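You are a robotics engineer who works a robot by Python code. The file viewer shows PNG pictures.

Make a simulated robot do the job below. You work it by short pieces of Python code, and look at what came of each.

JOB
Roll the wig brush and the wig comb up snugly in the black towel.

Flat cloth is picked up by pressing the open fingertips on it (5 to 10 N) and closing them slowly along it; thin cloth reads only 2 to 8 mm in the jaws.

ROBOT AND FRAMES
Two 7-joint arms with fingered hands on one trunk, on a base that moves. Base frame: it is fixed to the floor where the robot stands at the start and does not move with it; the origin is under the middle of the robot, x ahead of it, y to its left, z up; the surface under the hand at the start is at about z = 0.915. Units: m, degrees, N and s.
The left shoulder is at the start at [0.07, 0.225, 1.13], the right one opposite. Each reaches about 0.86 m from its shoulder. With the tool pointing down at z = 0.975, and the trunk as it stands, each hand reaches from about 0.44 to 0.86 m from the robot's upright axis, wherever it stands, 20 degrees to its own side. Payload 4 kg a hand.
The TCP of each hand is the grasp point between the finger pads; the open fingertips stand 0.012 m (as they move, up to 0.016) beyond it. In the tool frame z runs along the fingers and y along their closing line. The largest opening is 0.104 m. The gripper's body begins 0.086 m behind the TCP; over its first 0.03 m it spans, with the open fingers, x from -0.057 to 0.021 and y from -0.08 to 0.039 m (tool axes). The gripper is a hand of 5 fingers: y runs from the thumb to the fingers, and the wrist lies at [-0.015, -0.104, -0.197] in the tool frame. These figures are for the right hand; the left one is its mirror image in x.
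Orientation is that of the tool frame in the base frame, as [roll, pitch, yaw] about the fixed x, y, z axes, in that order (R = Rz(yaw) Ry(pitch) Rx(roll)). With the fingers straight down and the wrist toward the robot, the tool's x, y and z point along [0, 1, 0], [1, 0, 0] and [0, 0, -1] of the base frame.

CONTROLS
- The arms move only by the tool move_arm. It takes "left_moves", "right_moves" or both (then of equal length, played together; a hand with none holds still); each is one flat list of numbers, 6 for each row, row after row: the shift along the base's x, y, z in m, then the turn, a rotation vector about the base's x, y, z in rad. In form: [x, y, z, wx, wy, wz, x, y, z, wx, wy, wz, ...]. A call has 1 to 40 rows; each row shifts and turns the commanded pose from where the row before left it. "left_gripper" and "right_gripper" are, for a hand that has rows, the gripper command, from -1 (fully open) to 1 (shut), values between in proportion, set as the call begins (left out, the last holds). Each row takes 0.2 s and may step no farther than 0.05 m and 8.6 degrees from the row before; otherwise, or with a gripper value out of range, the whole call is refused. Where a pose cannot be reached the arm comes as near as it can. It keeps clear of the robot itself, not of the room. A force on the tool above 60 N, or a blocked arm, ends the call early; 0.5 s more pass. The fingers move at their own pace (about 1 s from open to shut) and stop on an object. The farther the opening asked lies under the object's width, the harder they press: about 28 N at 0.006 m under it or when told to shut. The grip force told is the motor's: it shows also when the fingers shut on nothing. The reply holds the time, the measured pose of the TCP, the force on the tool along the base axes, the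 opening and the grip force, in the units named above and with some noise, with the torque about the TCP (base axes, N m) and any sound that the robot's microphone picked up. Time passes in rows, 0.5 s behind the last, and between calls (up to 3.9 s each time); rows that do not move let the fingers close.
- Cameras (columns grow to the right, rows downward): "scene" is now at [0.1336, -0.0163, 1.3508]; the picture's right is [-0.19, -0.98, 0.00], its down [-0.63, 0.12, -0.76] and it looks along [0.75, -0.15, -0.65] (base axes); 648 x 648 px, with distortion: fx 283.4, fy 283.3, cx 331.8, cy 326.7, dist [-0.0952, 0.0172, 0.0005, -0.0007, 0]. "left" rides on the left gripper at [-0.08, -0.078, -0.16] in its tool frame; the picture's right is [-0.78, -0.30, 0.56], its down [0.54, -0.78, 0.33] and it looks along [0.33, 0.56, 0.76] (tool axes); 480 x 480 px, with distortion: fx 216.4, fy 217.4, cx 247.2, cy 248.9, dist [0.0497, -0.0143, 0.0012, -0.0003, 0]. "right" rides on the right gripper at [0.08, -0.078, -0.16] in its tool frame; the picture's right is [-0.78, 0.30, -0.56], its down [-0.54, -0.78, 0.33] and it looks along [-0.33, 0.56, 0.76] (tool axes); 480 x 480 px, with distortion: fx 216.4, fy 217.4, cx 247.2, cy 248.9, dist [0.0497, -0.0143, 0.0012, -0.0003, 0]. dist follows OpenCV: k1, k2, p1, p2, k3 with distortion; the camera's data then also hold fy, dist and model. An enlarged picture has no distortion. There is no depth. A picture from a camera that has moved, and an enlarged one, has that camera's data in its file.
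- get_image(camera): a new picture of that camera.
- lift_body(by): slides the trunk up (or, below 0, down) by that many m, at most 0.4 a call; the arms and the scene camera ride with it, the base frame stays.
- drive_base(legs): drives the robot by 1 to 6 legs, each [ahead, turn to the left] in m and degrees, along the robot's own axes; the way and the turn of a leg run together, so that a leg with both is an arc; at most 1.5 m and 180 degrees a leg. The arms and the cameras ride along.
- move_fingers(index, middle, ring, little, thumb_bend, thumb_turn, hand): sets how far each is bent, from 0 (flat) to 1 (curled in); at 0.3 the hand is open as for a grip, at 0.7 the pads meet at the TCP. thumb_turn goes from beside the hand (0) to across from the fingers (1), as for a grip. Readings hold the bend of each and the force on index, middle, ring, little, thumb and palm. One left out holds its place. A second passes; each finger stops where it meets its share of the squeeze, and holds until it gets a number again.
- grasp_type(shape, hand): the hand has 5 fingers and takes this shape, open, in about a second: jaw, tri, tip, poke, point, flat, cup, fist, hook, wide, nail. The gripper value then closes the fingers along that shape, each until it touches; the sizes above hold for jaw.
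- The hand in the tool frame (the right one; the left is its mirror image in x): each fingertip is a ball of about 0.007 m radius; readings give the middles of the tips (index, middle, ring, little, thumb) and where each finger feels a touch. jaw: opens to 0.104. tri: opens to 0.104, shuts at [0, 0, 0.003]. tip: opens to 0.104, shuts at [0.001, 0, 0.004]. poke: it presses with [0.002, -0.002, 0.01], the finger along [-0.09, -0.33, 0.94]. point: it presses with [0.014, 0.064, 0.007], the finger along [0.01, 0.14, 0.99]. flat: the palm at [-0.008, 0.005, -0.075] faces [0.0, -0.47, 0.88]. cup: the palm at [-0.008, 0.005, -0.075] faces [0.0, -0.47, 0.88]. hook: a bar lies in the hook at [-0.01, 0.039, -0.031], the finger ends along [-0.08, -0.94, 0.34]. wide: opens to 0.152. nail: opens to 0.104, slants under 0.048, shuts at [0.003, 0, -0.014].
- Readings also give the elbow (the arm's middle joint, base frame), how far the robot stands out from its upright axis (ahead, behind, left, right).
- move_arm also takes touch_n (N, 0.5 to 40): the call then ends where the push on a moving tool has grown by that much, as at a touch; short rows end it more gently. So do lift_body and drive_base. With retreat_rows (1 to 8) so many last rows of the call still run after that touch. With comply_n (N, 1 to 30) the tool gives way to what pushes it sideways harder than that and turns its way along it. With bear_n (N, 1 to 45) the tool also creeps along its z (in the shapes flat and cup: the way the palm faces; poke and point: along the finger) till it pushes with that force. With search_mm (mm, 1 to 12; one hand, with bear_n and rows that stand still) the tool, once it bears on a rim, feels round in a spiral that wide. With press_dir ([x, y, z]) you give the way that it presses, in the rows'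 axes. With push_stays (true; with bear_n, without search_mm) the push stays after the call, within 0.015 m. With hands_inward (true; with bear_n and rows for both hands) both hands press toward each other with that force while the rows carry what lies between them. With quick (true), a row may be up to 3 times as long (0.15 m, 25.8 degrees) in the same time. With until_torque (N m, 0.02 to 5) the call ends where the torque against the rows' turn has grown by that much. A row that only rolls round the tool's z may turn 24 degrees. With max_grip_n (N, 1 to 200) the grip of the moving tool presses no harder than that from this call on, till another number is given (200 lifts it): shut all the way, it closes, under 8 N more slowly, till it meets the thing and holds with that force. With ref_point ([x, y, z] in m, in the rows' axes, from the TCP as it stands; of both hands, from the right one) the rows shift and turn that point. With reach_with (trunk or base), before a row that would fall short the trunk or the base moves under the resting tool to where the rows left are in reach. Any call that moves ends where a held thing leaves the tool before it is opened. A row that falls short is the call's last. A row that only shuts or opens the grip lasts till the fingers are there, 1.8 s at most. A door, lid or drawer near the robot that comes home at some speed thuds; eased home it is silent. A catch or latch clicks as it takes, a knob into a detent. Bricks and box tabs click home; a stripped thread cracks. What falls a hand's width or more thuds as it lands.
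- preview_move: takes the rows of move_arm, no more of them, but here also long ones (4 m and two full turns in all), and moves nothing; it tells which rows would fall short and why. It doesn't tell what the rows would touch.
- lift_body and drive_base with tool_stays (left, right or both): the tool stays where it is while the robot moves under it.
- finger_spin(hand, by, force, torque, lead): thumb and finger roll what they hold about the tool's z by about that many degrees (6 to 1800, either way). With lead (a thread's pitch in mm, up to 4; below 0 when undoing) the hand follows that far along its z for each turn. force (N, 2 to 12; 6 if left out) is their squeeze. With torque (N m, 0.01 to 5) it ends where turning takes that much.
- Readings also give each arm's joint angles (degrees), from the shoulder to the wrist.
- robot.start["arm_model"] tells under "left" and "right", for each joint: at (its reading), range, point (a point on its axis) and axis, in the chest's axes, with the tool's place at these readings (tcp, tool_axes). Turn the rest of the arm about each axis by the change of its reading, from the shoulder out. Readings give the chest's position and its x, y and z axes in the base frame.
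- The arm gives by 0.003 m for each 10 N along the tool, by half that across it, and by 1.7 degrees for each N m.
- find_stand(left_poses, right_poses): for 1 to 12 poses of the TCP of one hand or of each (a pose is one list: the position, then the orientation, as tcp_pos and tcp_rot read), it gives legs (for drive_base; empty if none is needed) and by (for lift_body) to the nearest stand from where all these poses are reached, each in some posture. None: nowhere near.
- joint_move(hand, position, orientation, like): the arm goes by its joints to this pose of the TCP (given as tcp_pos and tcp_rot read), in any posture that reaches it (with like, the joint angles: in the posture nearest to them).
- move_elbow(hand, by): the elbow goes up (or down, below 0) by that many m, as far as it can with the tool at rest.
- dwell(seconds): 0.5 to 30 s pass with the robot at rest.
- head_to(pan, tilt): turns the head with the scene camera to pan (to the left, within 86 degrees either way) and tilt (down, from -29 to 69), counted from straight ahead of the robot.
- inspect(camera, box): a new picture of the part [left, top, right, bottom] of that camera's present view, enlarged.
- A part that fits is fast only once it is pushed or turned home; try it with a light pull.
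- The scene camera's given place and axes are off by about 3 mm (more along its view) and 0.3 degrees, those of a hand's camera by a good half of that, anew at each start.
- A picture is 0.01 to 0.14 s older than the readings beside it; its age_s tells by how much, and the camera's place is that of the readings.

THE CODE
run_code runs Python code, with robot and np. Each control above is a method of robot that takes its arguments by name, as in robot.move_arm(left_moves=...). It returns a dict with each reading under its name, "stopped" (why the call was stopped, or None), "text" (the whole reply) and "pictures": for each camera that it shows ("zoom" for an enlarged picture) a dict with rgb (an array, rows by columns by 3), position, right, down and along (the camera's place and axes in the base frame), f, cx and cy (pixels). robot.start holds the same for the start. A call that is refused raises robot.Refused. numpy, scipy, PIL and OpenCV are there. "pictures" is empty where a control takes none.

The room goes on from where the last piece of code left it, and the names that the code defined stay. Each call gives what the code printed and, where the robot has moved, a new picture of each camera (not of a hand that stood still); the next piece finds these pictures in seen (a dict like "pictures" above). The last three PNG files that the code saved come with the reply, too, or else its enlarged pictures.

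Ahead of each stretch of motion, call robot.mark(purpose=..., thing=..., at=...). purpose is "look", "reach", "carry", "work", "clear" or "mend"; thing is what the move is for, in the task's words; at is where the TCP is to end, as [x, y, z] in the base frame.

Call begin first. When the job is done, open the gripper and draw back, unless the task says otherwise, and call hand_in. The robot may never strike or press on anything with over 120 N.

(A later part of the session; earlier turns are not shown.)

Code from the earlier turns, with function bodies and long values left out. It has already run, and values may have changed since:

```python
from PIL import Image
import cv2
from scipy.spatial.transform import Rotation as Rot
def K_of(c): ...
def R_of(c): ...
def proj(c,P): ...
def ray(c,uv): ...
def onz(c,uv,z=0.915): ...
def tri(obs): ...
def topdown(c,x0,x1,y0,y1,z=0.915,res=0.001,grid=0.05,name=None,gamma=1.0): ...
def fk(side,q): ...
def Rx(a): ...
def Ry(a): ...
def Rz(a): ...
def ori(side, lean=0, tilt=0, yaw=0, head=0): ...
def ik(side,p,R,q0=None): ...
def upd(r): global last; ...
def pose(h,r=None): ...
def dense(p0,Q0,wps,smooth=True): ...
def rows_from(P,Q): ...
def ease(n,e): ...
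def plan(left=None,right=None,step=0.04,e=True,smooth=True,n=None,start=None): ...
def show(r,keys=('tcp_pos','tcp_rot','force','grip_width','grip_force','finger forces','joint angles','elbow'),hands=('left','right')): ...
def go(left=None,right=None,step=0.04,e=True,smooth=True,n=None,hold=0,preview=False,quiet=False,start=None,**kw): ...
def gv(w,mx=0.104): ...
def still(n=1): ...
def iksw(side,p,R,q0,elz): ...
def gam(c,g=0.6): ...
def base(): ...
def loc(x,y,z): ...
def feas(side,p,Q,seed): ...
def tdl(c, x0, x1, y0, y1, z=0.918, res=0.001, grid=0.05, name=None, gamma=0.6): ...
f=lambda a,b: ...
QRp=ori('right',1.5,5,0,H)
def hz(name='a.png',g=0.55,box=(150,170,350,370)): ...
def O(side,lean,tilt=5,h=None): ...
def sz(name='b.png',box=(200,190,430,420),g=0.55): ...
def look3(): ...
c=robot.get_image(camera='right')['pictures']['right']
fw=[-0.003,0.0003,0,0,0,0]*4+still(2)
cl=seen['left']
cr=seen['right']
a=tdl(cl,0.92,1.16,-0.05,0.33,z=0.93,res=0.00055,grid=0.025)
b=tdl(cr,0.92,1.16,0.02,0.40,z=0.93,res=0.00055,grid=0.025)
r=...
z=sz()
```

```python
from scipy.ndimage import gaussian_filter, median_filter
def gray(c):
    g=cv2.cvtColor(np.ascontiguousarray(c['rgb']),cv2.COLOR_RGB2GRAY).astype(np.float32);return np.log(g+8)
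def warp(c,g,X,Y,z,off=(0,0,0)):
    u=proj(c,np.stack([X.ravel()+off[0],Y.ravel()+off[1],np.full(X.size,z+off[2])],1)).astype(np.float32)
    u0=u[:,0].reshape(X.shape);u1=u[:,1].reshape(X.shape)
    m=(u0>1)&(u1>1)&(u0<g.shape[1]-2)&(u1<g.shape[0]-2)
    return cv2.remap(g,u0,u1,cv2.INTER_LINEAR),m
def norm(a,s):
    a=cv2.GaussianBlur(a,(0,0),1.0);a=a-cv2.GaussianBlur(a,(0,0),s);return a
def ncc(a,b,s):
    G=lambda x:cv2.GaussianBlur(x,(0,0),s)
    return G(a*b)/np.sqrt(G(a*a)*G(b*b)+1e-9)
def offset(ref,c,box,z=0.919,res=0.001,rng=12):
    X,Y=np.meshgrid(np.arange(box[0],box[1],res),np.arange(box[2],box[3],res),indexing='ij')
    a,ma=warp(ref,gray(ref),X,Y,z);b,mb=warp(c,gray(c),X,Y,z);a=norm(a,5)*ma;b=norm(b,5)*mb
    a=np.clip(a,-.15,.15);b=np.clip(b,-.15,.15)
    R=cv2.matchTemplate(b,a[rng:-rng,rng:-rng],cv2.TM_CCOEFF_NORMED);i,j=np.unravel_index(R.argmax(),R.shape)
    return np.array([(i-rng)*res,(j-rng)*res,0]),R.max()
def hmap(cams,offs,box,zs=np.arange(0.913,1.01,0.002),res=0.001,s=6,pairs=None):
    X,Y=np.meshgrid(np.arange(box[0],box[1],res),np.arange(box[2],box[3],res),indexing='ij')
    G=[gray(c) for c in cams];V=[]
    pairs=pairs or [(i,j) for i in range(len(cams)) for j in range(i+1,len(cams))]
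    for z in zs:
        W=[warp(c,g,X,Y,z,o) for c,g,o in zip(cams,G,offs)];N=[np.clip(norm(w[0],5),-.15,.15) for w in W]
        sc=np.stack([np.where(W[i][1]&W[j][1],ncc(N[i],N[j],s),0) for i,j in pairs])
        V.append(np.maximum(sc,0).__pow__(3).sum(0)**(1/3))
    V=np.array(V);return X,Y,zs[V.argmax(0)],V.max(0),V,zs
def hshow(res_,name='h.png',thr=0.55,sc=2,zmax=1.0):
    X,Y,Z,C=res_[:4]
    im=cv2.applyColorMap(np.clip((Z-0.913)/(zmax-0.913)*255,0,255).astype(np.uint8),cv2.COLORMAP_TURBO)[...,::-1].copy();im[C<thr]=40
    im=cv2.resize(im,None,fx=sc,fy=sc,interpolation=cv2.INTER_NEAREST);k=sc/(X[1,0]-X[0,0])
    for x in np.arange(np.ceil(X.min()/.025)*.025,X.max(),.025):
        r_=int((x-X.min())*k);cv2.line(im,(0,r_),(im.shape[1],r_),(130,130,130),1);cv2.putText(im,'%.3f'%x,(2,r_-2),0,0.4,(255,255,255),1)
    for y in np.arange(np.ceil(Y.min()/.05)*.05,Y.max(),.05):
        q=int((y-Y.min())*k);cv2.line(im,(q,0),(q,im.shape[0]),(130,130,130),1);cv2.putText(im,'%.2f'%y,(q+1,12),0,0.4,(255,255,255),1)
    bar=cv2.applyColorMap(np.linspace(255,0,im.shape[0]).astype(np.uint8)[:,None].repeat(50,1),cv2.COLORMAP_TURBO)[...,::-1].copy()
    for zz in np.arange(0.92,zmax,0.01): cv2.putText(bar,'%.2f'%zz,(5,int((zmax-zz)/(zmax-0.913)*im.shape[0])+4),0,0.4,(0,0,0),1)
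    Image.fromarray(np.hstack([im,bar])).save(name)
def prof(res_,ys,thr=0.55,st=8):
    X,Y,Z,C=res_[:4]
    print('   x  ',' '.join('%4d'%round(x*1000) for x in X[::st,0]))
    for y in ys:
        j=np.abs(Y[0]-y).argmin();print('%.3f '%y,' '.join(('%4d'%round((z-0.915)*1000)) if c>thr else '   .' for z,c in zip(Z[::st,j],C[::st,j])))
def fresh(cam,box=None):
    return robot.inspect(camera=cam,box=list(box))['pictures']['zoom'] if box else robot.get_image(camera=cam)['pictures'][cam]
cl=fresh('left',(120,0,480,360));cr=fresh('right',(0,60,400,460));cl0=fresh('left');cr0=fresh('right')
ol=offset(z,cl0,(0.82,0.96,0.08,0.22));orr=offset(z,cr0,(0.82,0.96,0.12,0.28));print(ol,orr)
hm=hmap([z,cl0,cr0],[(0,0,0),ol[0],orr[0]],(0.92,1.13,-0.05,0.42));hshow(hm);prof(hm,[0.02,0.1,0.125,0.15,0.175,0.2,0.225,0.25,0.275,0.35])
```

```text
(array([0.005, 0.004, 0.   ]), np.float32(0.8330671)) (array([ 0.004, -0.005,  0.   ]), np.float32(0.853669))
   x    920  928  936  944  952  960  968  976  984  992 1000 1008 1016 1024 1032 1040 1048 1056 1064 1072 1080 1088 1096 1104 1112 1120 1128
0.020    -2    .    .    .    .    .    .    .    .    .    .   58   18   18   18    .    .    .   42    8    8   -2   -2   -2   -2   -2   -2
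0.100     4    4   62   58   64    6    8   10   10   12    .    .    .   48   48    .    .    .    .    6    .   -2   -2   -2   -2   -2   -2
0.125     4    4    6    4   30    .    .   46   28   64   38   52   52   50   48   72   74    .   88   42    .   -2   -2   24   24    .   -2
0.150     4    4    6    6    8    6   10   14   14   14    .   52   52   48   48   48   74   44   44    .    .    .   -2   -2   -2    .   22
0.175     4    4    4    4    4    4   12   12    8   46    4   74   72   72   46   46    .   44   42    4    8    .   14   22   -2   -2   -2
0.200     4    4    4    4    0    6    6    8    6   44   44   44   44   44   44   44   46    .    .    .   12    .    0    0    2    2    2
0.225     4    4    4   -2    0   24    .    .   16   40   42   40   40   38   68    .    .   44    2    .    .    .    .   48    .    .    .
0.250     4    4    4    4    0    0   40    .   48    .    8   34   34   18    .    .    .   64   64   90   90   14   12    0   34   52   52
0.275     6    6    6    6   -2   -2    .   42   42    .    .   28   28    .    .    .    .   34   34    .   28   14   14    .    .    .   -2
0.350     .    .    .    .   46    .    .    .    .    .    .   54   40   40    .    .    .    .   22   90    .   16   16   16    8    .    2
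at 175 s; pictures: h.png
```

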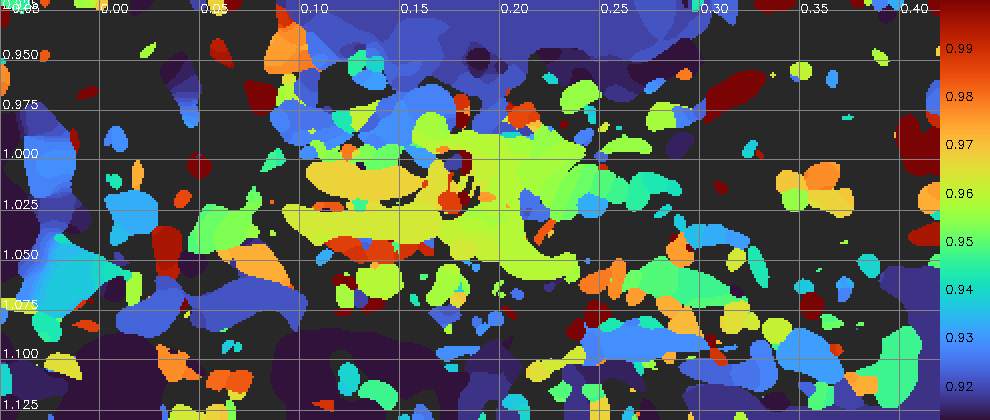

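```python
robot.mark(purpose='reach',thing='black towel',at=[1.035,0.11,1.0])
pl,_=pose('left');pr,_=pose('right')
r=go(left=[(pl+[-0.008,0.002,0.001],O('left',-32))],right=[(pr+[-0.008,-0.002,0.004],O('right',-32))],n=2,e=False,left_gripper=gv(0.022),right_gripper=gv(0.022),quiet=True)
r=go(left=[(pl+[-0.016,0.004,0.03],O('left',-28)),((1.02,0.095,1.02),O('left',-5,10))],right=[(pr+[-0.016,-0.004,0.035],O('right',-28)),((1.032,0.268,1.02),O('right',-5,10))],step=0.025)
def hmap(cams,offs,box,zs=np.arange(0.913,1.02,0.002),res=0.001,s=(9,3),pairs=None,P1=0.05,P2=0.45):
    X,Y=np.meshgrid(np.arange(box[0],box[1],res),np.arange(box[2],box[3],res),indexing='ij')
    G=[gray(c) for c in cams];V=[];B=lambda x:cv2.GaussianBlur(x,(0,0),sigmaX=s[0],sigmaY=s[1])
    pairs=pairs or [(i,j) for i in range(len(cams)) for j in range(i+1,len(cams))]
    for zz in zs:
        W=[warp(c,g,X,Y,zz,o) for c,g,o in zip(cams,G,offs)];N=[np.clip(norm(w[0],4),-.1,.1) for w in W];S2=[B(n*n) for n in N]
        sc=np.stack([np.where(W[i][1]&W[j][1],B(N[i]*N[j])/np.sqrt(S2[i]*S2[j]+1e-10),0) for i,j in pairs])
        V.append((np.maximum(sc,0)**3).sum(0)**(1/3))
    V=np.array(V);C=(1-V).astype(np.float32);A=np.zeros_like(C)
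    for ax in (1,2):
        for rev in (False,True):
            c_=np.moveaxis(C,ax,0);a_=np.moveaxis(A,ax,0);idx=range(len(c_))[::-1] if rev else range(len(c_));L=None
            p1,p2=(P1*4,P2*10) if ax==2 else (P1,P2*5)
            for i in idx:
                if L is None: L=c_[i].copy()
                else:
                    m=L.min(0);t=np.minimum(L,m+p2);t[1:]=np.minimum(t[1:],L[:-1]+p1);t[:-1]=np.minimum(t[:-1],L[1:]+p1);L=c_[i]+t-m
                a_[i]+=L
    k=A.argmin(0);return X,Y,zs[k],np.take_along_axis(V,k[None],0)[0],V,zs
def survey(box=(0.90,1.14,-0.05,0.42),flat=(0.80,0.93,0.10,0.24),sbox=(200,190,430,420),ys=(0.02,0.06,0.1,0.125,0.15,0.175,0.2,0.225,0.25,0.3,0.35),fz=0.919,offs=None):
    global SV
    z=fresh('scene',sbox);l=fresh('left');r_=fresh('right')
    if offs is None:
        ol=offset(z,l,flat,fz);orr=offset(z,r_,flat,fz);print(ol,orr);offs=[(0,0,0),ol[0],orr[0]]
    hm=hmap([z,l,r_],offs,box);hshow(hm,thr=0.45,zmax=1.02);prof(hm,ys,thr=0.45)
    Image.fromarray(gam(z,0.55)).save('b.png');Image.fromarray(np.hstack([cv2.resize(gam(c,0.5),(720,720),interpolation=cv2.INTER_CUBIC) for c in (l,r_)])).save('a.png')
    SV=dict(z=z,l=l,r=r_,hm=hm,offs=offs)
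survey()
```

```text
t 178.4 stopped: None
left {'tcp_pos': [1.0199, 0.0942, 1.0217], 'tcp_rot': [-174.8, 10.0, -94.2], 'force': [-0.3, 0.5, 0.6], 'grip_width': 0.0224, 'grip_force': 0.2, 'finger forces': [0.0, 0.1, 0.1, 0.0, 0.0, 0.0], 'joint angles': [75.3, 42.7, -68.3, 102.6, 60.9, -77.4, 57.7], 'elbow': [1.2736, -0.2116, 1.1544]}
right {'tcp_pos': [1.0295, 0.2683, 1.0203], 'tcp_rot': [-175.3, -10.1, -95.7], 'force': [0.6, 0.1, 0.1], 'grip_width': 0.0216, 'grip_force': 0.0, 'finger forces': [0.1, 0.0, 0.0, 0.0, 0.0, 0.1], 'joint angles': [84.4, 28.0, -81.1, 99.0, -122.6, 79.2, -102.1], 'elbow': [1.2552, 0.5856, 1.1856]}
  > left joints allow a turn about the tool's z of: [140.0, -150.0]
  > right joints allow a turn about the tool's z of: [120.0, -50.0]
(array([0.003, 0.001, 0.   ]), np.float32(0.96769965)) (array([ 0.004, -0.005,  0.   ]), np.float32(0.95023257))
   x    900  908  916  924  932  940  948  956  964  972  980  988  996 1004 1012 1020 1028 1036 1044 1052 1060 1068 1076 1084 1092 1100 1108 1116 1124 1132
0.020    48    .   -2   10   22   24   24    .    .    .    .    .   30    .   12   14    .   56   18   20   22   20    6   -2   -2   -2   -2   -2   -2   -2
0.060     .  104    0   -2    .    .   64   74   80    .   60   26   28    .   16   20   52   46   34   32   28    6   -2   -2   14   14    0    .    0   -2
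0.100     4    4    6   10   12   14   64   76   84   12    .   54   54   58   60   52   52   48   42   34   28    4   -2   -2    0    .    .   -2   -2   -2
0.125     4    4    4    8    6   14   10   22   24   14   54   56   58   58   58   52   52   50   48   38   32   26   -2    2    0   -2    0   -2   -2   -2
0.150     4    4    4    4    6    6    6   18   26   26   52   56   58   58   58   50   50   50   48   42   38   26    4    2   -2    0    0   -2   -2   -2
0.175     4    4    4    4    4    4    6   -2   -2   26   46   48   54   56   44   42   44   46   48   42   38   32    6    0    4   -2    0    0    0    0
0.200     4    4    4    4    4    4    6    4   10   24   36   40   40   42   36   34   34   40   42   42   38   34   26    8    4   -2   -2    0    0    0
0.225     4    4    4    4    4    4    4    2    8   24   28   32   36   38   28   26   28   36   40   40   40   36   26    8    4   -2   -2    0    2    2
0.250     4    4    4    4    4    4    4    2    4   20   24   26   24   26   26   20   22   32   38   38   36   36   26    6    6    4    2    0    .    2
0.300     6   10    .    .    .    .    4    6   60   60   18   16   16   16   18   14    .   14    .   26   28   30   30   28    4    4    2    2    .    2
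0.350     4    4    4    2   38   40    .   42    .    .    .   26   22    .    .    .    .    .   20    .   22   26   28   28   10   10    2    2    2    2
at 178 s; pictures: scene, right, left, h.png, b.png, a.png
```

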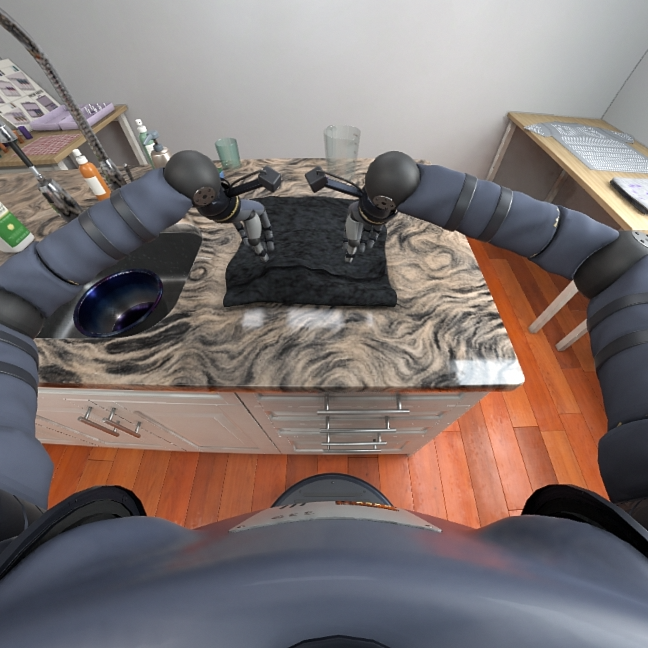

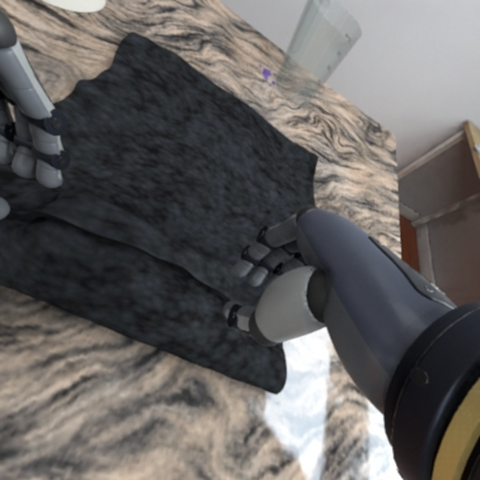

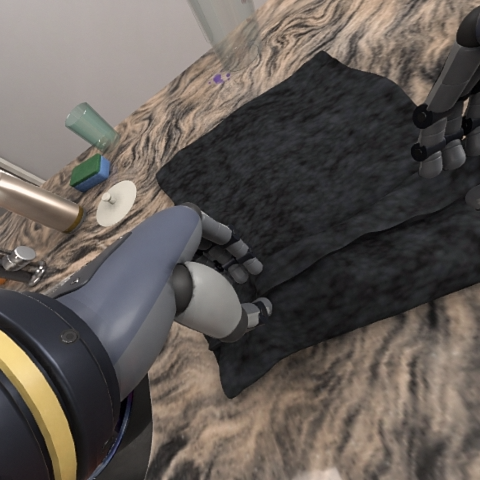

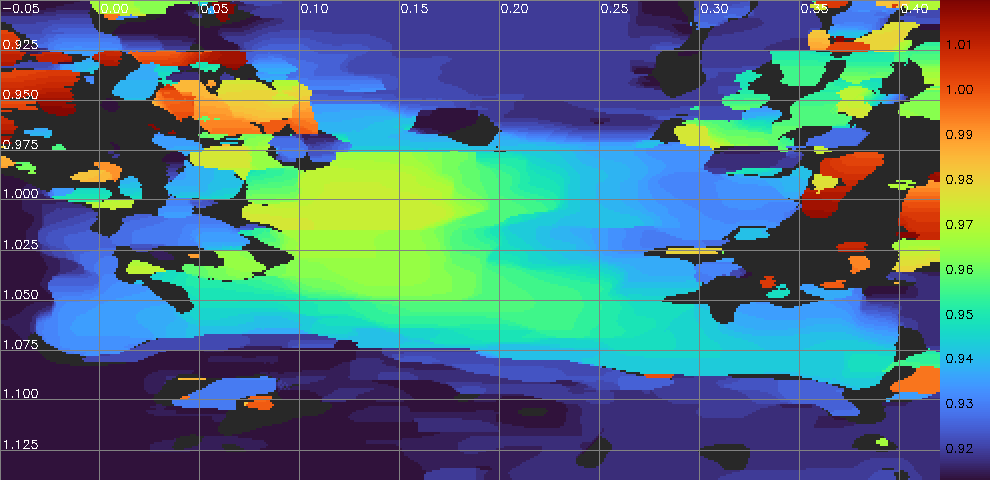

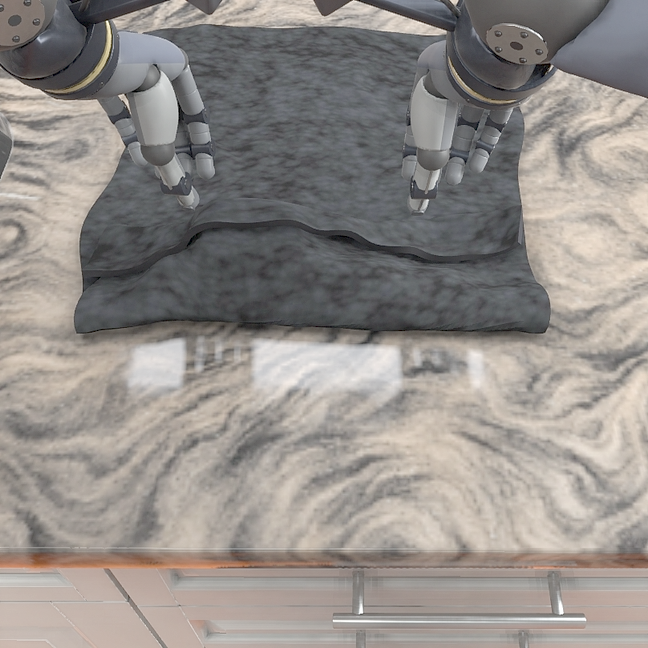

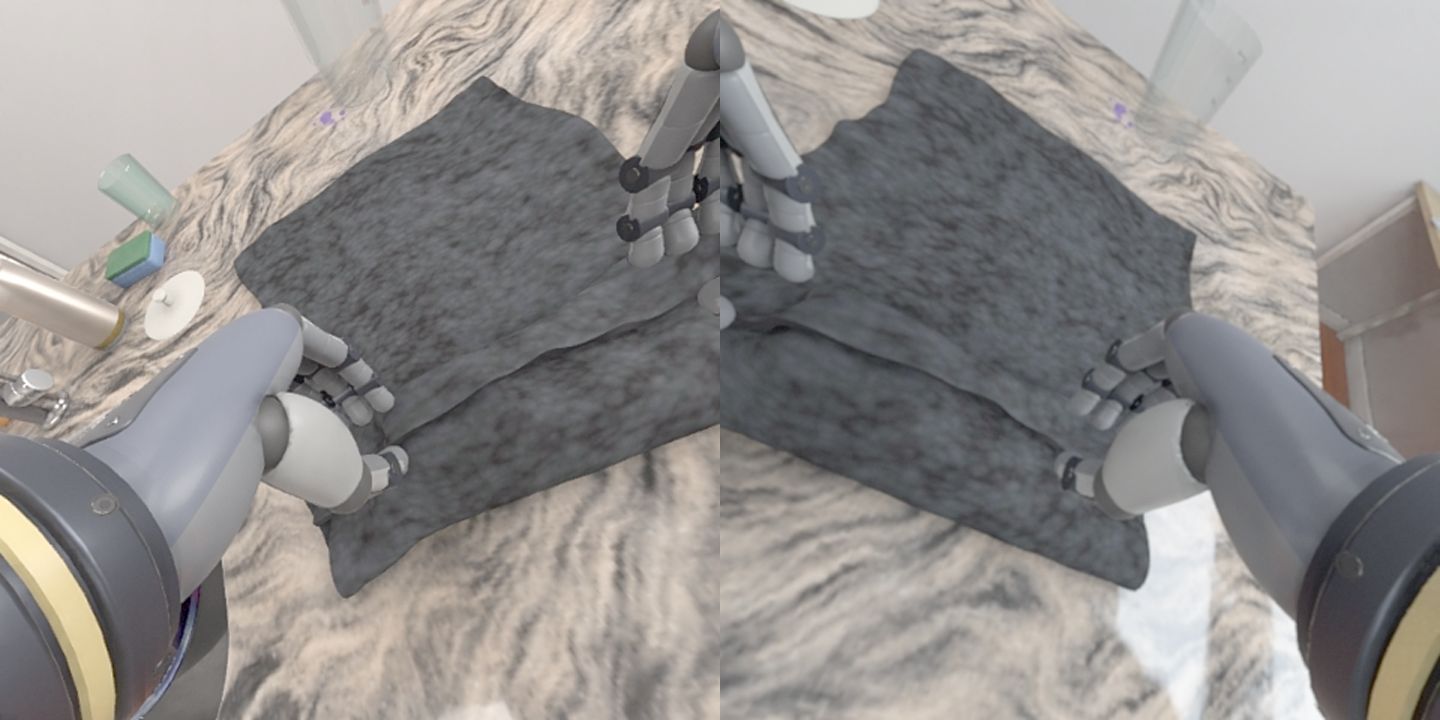

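```python
def Hq(side,lean,h,tilt=15): return ori(side,lean,tilt,0,h)
def stroke(p,Q,piv,h,theta,drag,lift,yaw=0,n=8,side_shift=0):
    # rigid roll about the line through piv, square to heading h, while drawing the towel back
    f=Rz(h)@np.array([1.,0,0]);ax=Rz(h)@np.array([0,1.,0]);W=[]
    for s in np.linspace(0,1,n+1)[1:]:
        T=Rz(yaw*s)@Rot.from_rotvec(ax*np.radians(theta*s)).as_matrix()
        W.append((piv+T@(p-piv)-f*drag*s+ax*side_shift*s+np.array([0,0,lift*s**2]),T@Q))
    return W
h=173.5
GL=(np.array([1.03,0.118,0.940]),Hq('left',12,h));GR=(np.array([1.043,0.262,0.935]),Hq('right',8,h))
piv=np.array([0.995,0.18,0.923])
WL=stroke(*GL,piv,h,85,0.125,0.010,yaw=4);WR=stroke(*GR,piv,h,85,0.125,0.016,yaw=4)
print(WL[-1][0],WR[-1][0])
go(left=[(GL[0]+[0,0,0.06],GL[1]),GL],right=[(GR[0]+[0,0,0.06],GR[1]),GR],preview=True)
a=plan(left=[GL],right=[GR],step=0.04);b=plan(left=WL,right=WR,start={'left':GL,'right':GR},step=0.04)
r=robot.preview_move(left_moves=[float(v) for v in np.vstack([a['left'],b['left']]).ravel()],right_moves=[float(v) for v in np.vstack([a['right'],b['right']]).ravel()]);print(len(a['left']),len(b['left']),r['text'])
```

```text
[1.103 0.109 0.976] [1.114 0.253 0.978]
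5 rows every row is in reach
left fingertips at the last pose, as now bent (base frame): [[1.013, 0.127, 0.941], [1.01, 0.11, 0.936], [1.008, 0.093, 0.935], [1.005, 0.077, 0.944], [1.048, 0.117, 0.932]]
right fingertips at the last pose, as now bent (base frame): [[1.025, 0.256, 0.935], [1.026, 0.272, 0.931], [1.027, 0.29, 0.93], [1.029, 0.307, 0.938], [1.062, 0.258, 0.929]]
4 13 every row is in reach
left fingertips at the last pose, as now bent (base frame): [[1.101, 0.116, 0.958], [1.104, 0.099, 0.956], [1.105, 0.082, 0.956], [1.095, 0.065, 0.956], [1.112, 0.109, 0.993]]
right fingertips at the last pose, as now bent (base frame): [[1.113, 0.245, 0.96], [1.118, 0.261, 0.959], [1.119, 0.279, 0.958], [1.112, 0.297, 0.959], [1.122, 0.251, 0.996]]
at 178 s; pictures: scene
```

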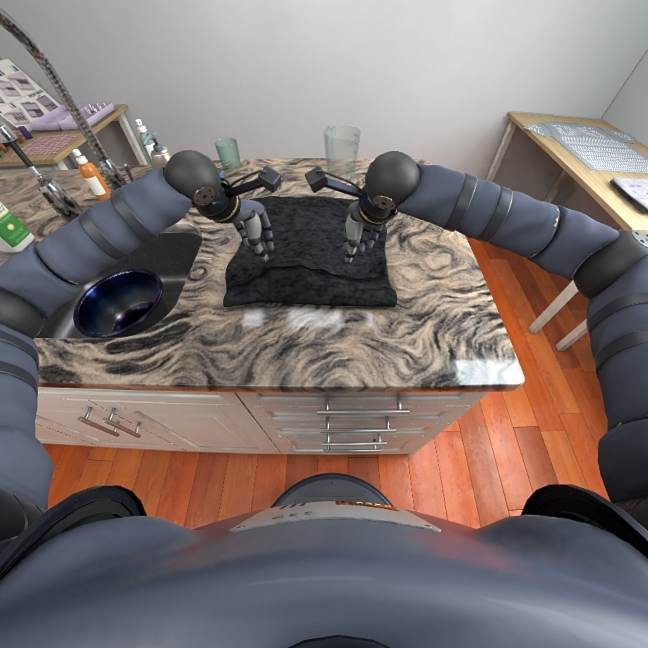

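```python
print([k for k in robot.get_image(camera='scene').keys()])
robot.mark(purpose='reach',thing='black towel',at=[1.03,0.118,0.94])
r=go(left=[(GL[0]+[0,0,0.055],GL[1]),GL],right=[(GR[0]+[0,0,0.055],GR[1]),GR],step=0.022,left_gripper=-1,right_gripper=-1,hold=1)
hz('c.png',box=(60,100,420,460))
r=upd(robot.move_arm(left_moves=still(4),right_moves=still(4),left_gripper=gv(0.055),right_gripper=gv(0.022),max_grip_n=10));show(r)
print(r.get('left_touch'),r['left_fingertips']);print(r.get('right_touch'),r['right_fingertips'])
hz(box=(60,100,420,460));sz();
```

```text
['stopped', 'text', 'taken', 'pictures']
t 180.4 stopped: None
left {'tcp_pos': [1.0294, 0.1176, 0.9388], 'tcp_rot': [167.8, 14.7, -99.7], 'force': [-0.6, 0.6, -0.4], 'grip_width': 0.0954, 'grip_force': 0.1, 'finger forces': [0.0, 0.0, 0.0, 0.0, 0.1, 0.0], 'joint angles': [58.2, 47.3, -71.4, 112.4, 30.6, -56.4, 71.3], 'elbow': [1.3168, -0.2314, 1.0931]}
right {'tcp_pos': [1.0441, 0.2606, 0.9341], 'tcp_rot': [171.8, -14.9, -94.0], 'force': [-0.5, 0.9, 0.1], 'grip_width': 0.0969, 'grip_force': 0.0, 'finger forces': [0.0, 0.0, 0.1, 0.0, 0.1, 0.0], 'joint angles': [72.4, 31.7, -88.5, 108.9, -151.4, 70.2, -85.3], 'elbow': [1.2789, 0.6057, 1.1261]}
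  > left joints allow a turn about the tool's z of: [40.0, -120.0]
  > right joints allow a turn about the tool's z of: [330.0, -60.0]
t 183.5 stopped: None
left {'tcp_pos': [1.0294, 0.1174, 0.9427], 'tcp_rot': [167.8, 14.8, -99.7], 'force': [1.2, 0.2, 5.3], 'grip_width': 0.0632, 'grip_force': 5.5, 'finger forces': [0.0, 0.0, 0.9, 0.0, 0.0, 0.1], 'joint angles': [58.5, 47.2, -71.3, 112.4, 31.0, -56.6, 71.2], 'elbow': [1.3163, -0.2329, 1.0935]}
right {'tcp_pos': [1.044, 0.2599, 0.9367], 'tcp_rot': [171.7, -15.0, -94.0], 'force': [-0.7, 0.1, 3.4], 'grip_width': 0.0323, 'grip_force': 2.4, 'finger forces': [0.0, 0.0, 0.0, 0.1, 0.1, 0.0], 'joint angles': [72.5, 31.7, -88.4, 109.0, -151.4, 70.2, -85.3], 'elbow': [1.2789, 0.6057, 1.1261]}
  > left joints allow a turn about the tool's z of: [40.0, -120.0]
  > right joints allow a turn about the tool's z of: [330.0, -60.0]
[None, None, [0.0274, 0.0345, 0.0044], None, None] [[-0.0073, 0.0393, 0.0047], [0.0107, 0.0414, 0.0038], [0.0277, 0.0376, 0.0001], [0.0428, 0.0366, -0.0117], [-0.001, -0.038, 0.0027]]
None [[0.0056, 0.0244, 0.0057], [-0.0104, 0.0243, 0.0034], [-0.0279, 0.0229, 0.0007], [-0.0412, 0.0231, -0.0119], [0.0005, -0.0276, 0.0039]]
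at 186 s; pictures: scene, right, left, c.png, a.png, b.png
```

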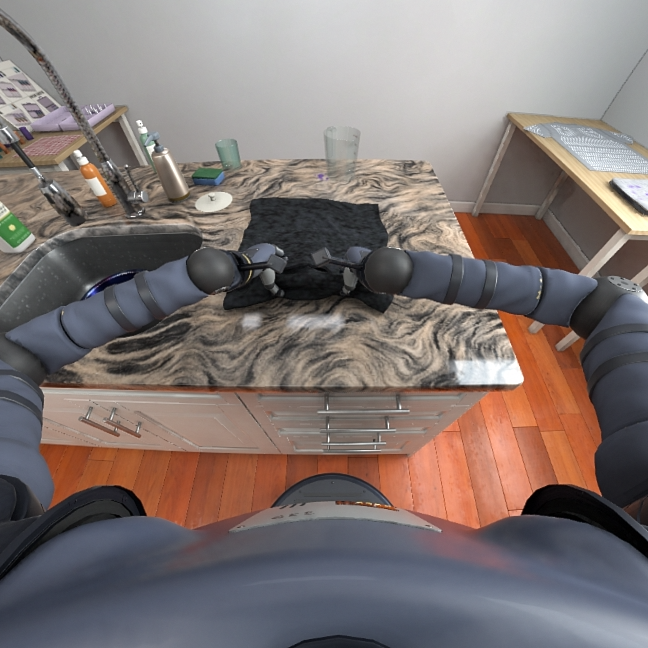

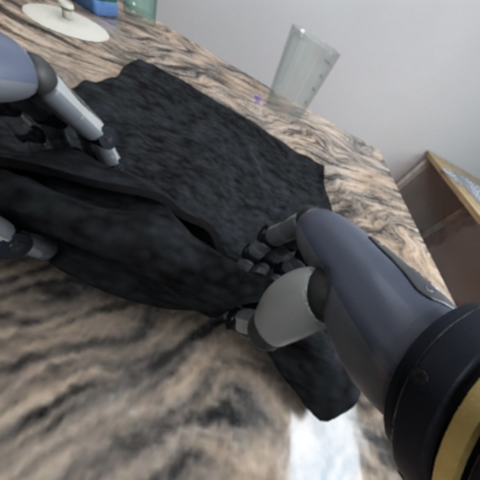

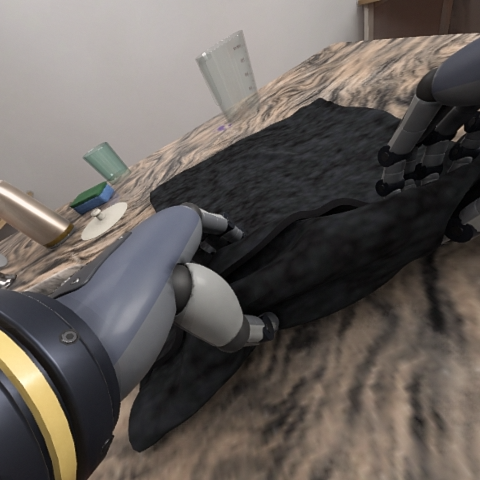

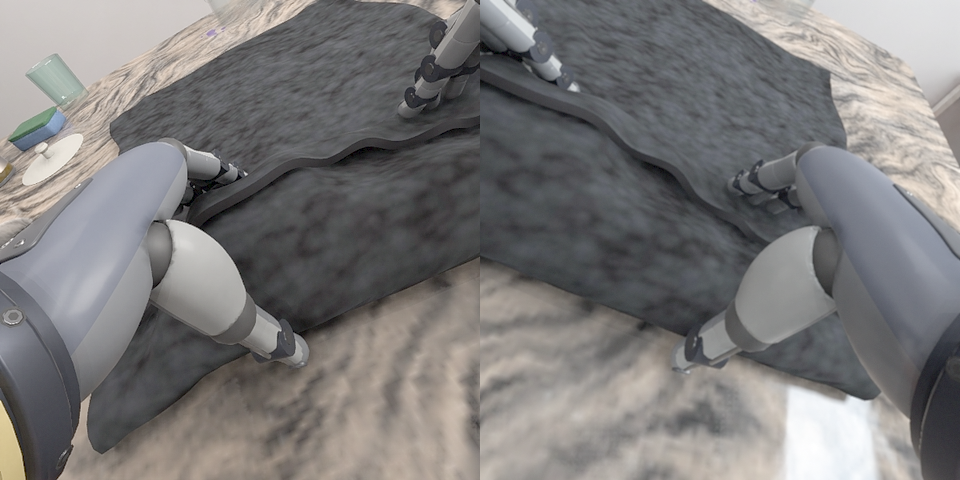

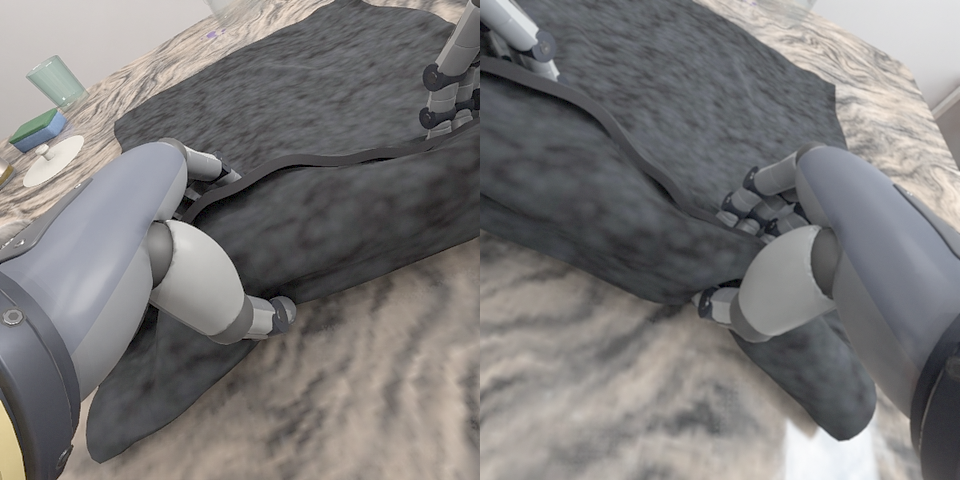

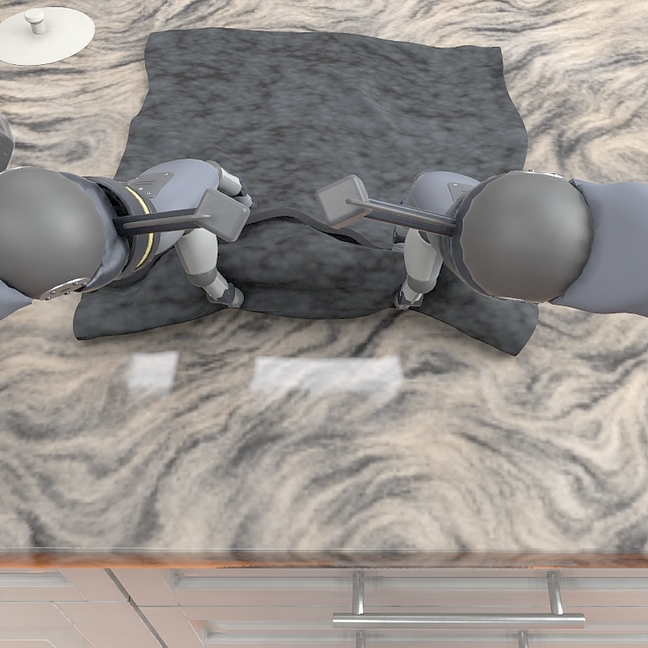

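```python
robot.mark(purpose='work',thing='black towel',at=[1.103,0.109,0.976])
r=go(left=WL[:4],right=WR[:4],start={'left':GL,'right':GR},step=0.03)
print(r.get('left_touch'),r['left_fingertips']);print(r.get('right_touch'),r['right_fingertips'])
hz(box=(60,100,420,460));sz();
```

```text
t 189.1 stopped: None
left {'tcp_pos': [1.072, 0.1135, 0.9664], 'tcp_rot': [-148.4, 13.1, -87.0], 'force': [0.1, 0.6, -0.4], 'grip_width': 0.0517, 'grip_force': 0.1, 'finger forces': [0.3, 0.0, 0.0, 0.0, 0.0, 0.0], 'joint angles': [72.2, 37.1, -69.9, 91.6, 78.6, -85.4, 56.9], 'elbow': [1.2615, -0.1859, 1.1333]}
right {'tcp_pos': [1.0859, 0.2573, 0.9617], 'tcp_rot': [-144.3, -12.3, -103.1], 'force': [-1.0, -0.5, 0.3], 'grip_width': 0.0177, 'grip_force': 0.2, 'finger forces': [0.0, 0.1, 0.0, 0.0, 0.0, 0.0], 'joint angles': [78.3, 25.6, -79.6, 86.6, -98.1, 82.4, -109.3], 'elbow': [1.2526, 0.5742, 1.1532]}
  > left joints allow a turn about the tool's z of: [120.0, -110.0]
  > right joints allow a turn about the tool's z of: [90.0, -50.0]
[[-0.0053, 0.0269, 0.0066], None, None, None, None] [[-0.0052, 0.0316, 0.0034], [0.0095, 0.0361, 0.0039], [0.0279, 0.0289, 0.0011], [0.0423, 0.0307, -0.0117], [-0.0004, -0.0322, 0.0029]]
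None [[0.0062, 0.0146, 0.0044], [-0.0109, 0.0156, 0.0036], [-0.0265, 0.0183, -0.0001], [-0.0419, 0.0121, -0.0125], [0.0002, -0.0172, 0.0028]]
at 190 s; pictures: scene, right, left, a.png, b.png
```

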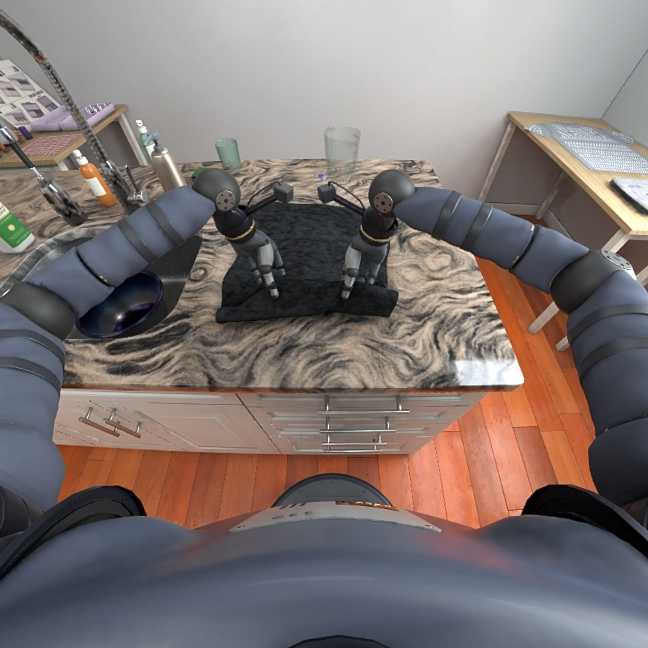

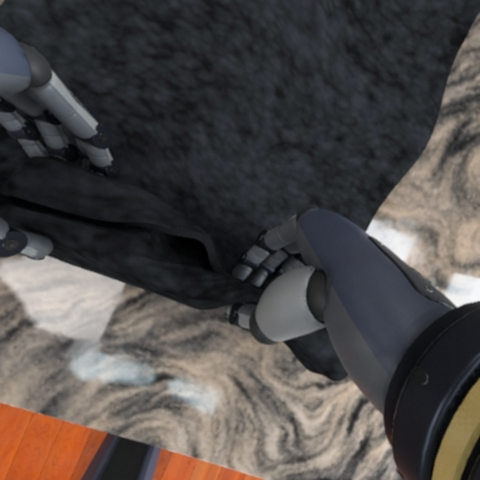

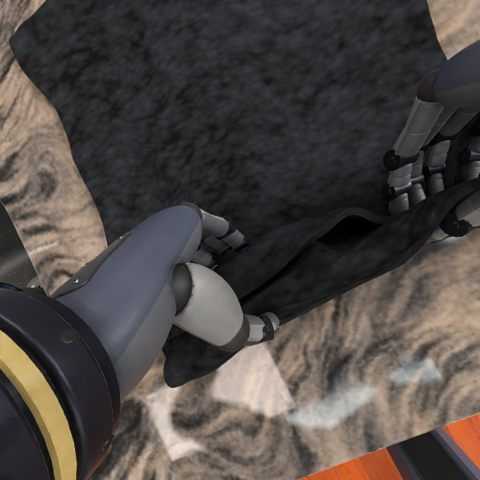

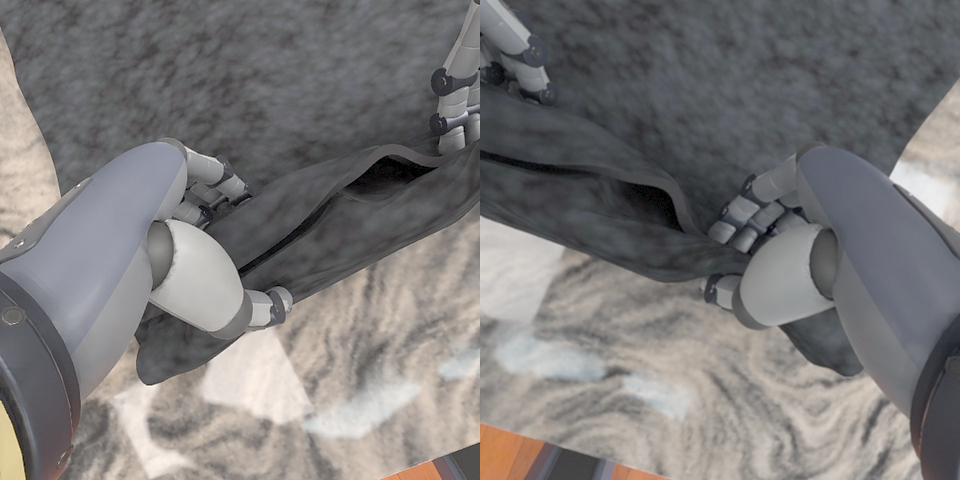

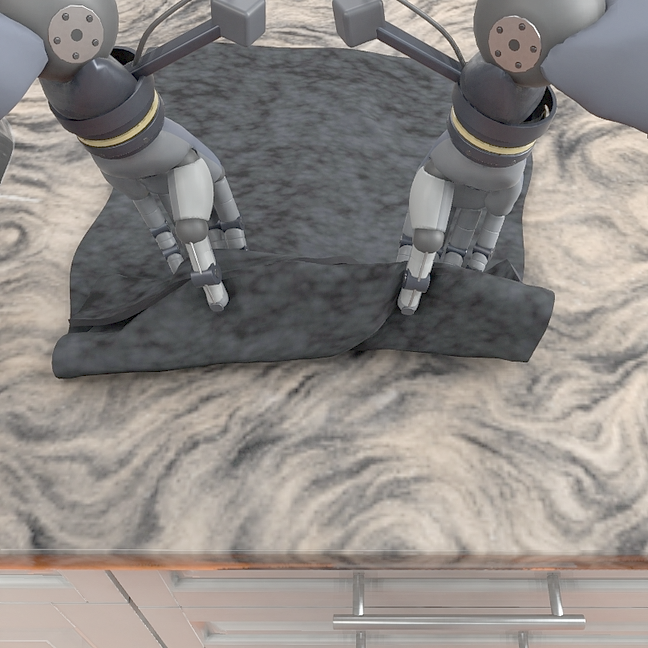

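```python
survey(box=(0.96,1.18,-0.05,0.42),flat=(0.88,1.0,0.10,0.24),sbox=(205,220,415,430))
```

```text
(array([0.002, 0.003, 0.   ]), np.float32(0.8669903)) (array([ 0.003, -0.006,  0.   ]), np.float32(0.842474))
   x    960  968  976  984  992 1000 1008 1016 1024 1032 1040 1048 1056 1064 1072 1080 1088 1096 1104 1112 1120 1128 1136 1144 1152 1160 1168 1176
0.020    10    .   16   24   30    .   20    .    4    8    .   28   40    .    .    .   54    .    .   48   78   78   76   -2   44   42    .    .
0.060    34   30    .   58   28   46   58    .   32   12   12   14    .    .    .   -2    .    .    2   30    8    4    .   -2   -2   -2   -2   -2
0.100     .   44    .    .    .   20   80  104   42    .   14   20   18    .    .    .    4   10    .   24   10   10   -2   -2   -2    4   -2   -2
0.125     4    4    6    6   10    6   72   48   50   52   -2   28   62   24   -2   -2   -2    .    0    8   14    0   -2   -2   -2   -2   -2   -2
0.150     4    4    4    4    6    6    6    8    .   48   -2   36   20   20   14   -2   -2   96   72   10   16   -2   -2   -2   -2   -2   -2   -2
0.175     4    4    4    4    6    6    6    6    6   56   64   68   66   68    .   78   94   96   88   10   18   -2   -2   -2   -2   -2   -2   -2
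0.200     4    4    4    4    6    4    4    6    4   58   60   62   66   66   68   70   94   94   96   10   18   -2   -2   -2   -2   -2   -2    4
0.225     4    4    4    4    4    4    4    .   -2   -2   38   52   52   52   52   56   76   80   82   74   76    0   -2   -2   -2   -2   -2    4
0.250     4    4    4    4   -2    0   -2   -2   50   52   10   60   46   56   24   52   76   40   38    .    .    .   -2   -2   -2   -2   -2    4
0.300    -2   -2    4   12    .    .   56   18    .   -2    .   26   18   16   20   40    .    .    .    .    6   12   -2   -2    4    4    4    4
0.350    -2   -2   44   46   48  102    .    6   42    2    .    .    .   -2    .    .    .   74   76   80    .   20    .   40    .    4    4    4
at 190 s; pictures: h.png, b.png, a.png
```

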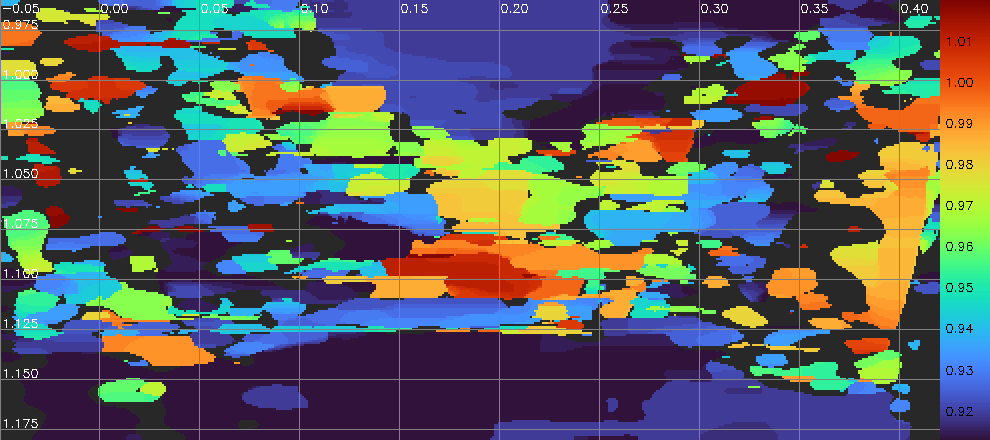

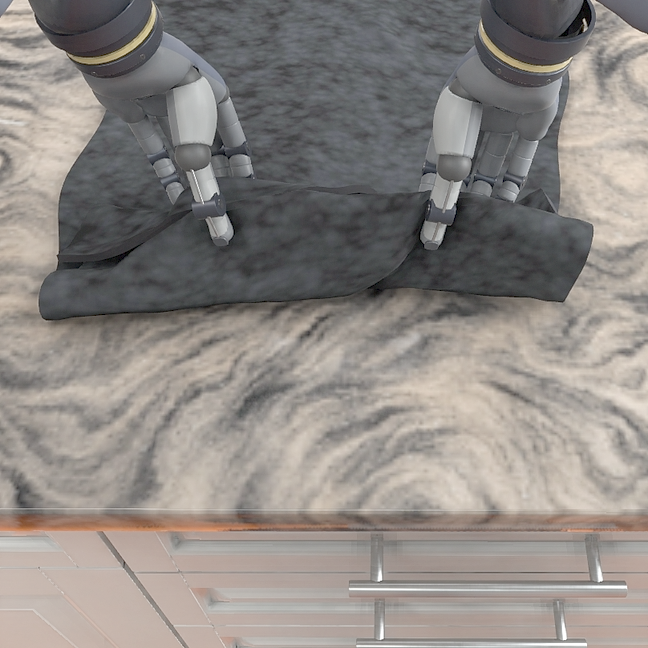

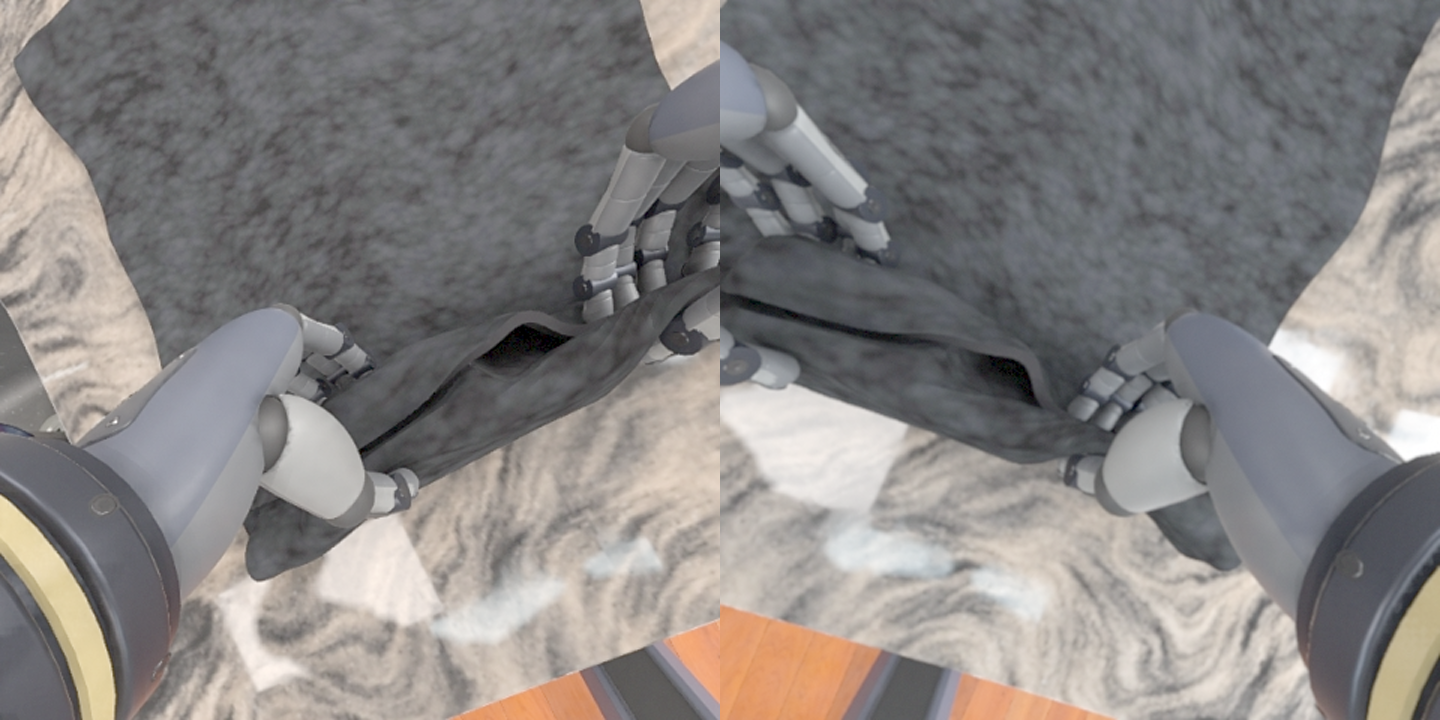

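```python
robot.mark(purpose='mend',thing='black towel',at=[1.08,0.118,1.0])
h=175
r=go(left=[((1.074,0.114,0.972),Hq('left',-20,h,13)),((1.08,0.112,1.01),Hq('left',0,h,12))],right=[((1.086,0.258,0.966),Hq('right',-22,h,13)),((1.09,0.268,1.01),Hq('right',0,h,12))],step=0.03,left_gripper=-1,right_gripper=-1,max_grip_n=200)
survey(box=(0.96,1.18,-0.05,0.42),flat=(0.86,0.98,0.10,0.24),sbox=(205,220,415,430))
```

```text
t 191.8 stopped: None
left {'tcp_pos': [1.0778, 0.1107, 1.0098], 'tcp_rot': [179.9, 11.9, -94.4], 'force': [0.1, 0.5, 0.2], 'grip_width': 0.1036, 'grip_force': 0.1, 'finger forces': [0.1, 0.0, 0.0, 0.0, 0.0, 0.0], 'joint angles': [71.2, 47.7, -70.5, 119.5, 51.4, -76.2, 71.5], 'elbow': [1.2966, -0.2317, 1.146]}
right {'tcp_pos': [1.0891, 0.2668, 1.0124], 'tcp_rot': [179.9, -11.8, -95.1], 'force': [-0.1, -0.3, 0.5], 'grip_width': 0.101, 'grip_force': 0.0, 'finger forces': [0.1, 0.0, 0.0, 0.0, 0.0, 0.0], 'joint angles': [83.1, 33.5, -84.7, 116.4, -131.0, 80.9, -88.8], 'elbow': [1.2702, 0.6159, 1.1804]}
  > left joints allow a turn about the tool's z of: [220.0, -110.0]
  > right joints allow a turn about the tool's z of: [290.0, -60.0]
(array([0.002, 0.002, 0.   ]), np.float32(0.859586)) (array([ 0.003, -0.005,  0.   ]), np.float32(0.9151393))
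   x    960  968  976  984  992 1000 1008 1016 1024 1032 1040 1048 1056 1064 1072 1080 1088 1096 1104 1112 1120 1128 1136 1144 1152 1160 1168 1176
0.020     8   10    8    8    8    8    8   10   12    .    .    .    .    .    .   16    .   14   16   18   18    6    0   -2   -2   -2   -2   -2
0.060     6    6   10   80    2   10    4    .    .    .    .   26   30   32   30   36   38    .    .    .   24   20    0   -2   -2   -2   -2   -2
0.100     6    4    6    6   10    6    4    8    8   12   -2    2   14   28   40   44   46    6   60   42   10    6    8   -2   -2   -2   -2   -2
0.125     4    4    6    8   10    6   -2    2    8   10    2   58   58   58   60   48   50   52   46   48   42   38   34   12   -2   -2   -2   -2
0.150     4    6    6    8    8    4    6    8   10   38   54   58   60   58   56   48   48   52   46   46   40   38   34   12   -2    6   -2    4
0.175     4    6    4    6    8    4   10    .    .   36   44   50   56   54   52   50   48   48   46   42   40   36   36   10   -2    6   -2    4
0.200     4    4    4    6    8    4    .    .    8   34   44   20   22   28   30   30   34   36   42   42   42   36   36    8    0    6    4    4
0.225     2    4    6    8   16    .   28   32   38   44   10   16   18   20   26   30   30   32   38   38   36   36   40    8    0    0    0    4
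0.250     8    4    8   16   20   24   32   10   10    8    8   14   16   20   24   28   30   32   34   36   36   34   38   16   -2    6    4    4
0.300    60    0    6    6    6    6    2   -2    0    0    2    0    6   10   14   18   26   26    .    0   94   96   98    .    4    4    4    4
0.350    62    .    0    6    8   10   10   10    8    8   10   10    .    .    .    .    .    .    .   68   36   28   28    6   10    4    4    4
at 192 s; pictures: scene, right, left, h.png, b.png, a.png
```

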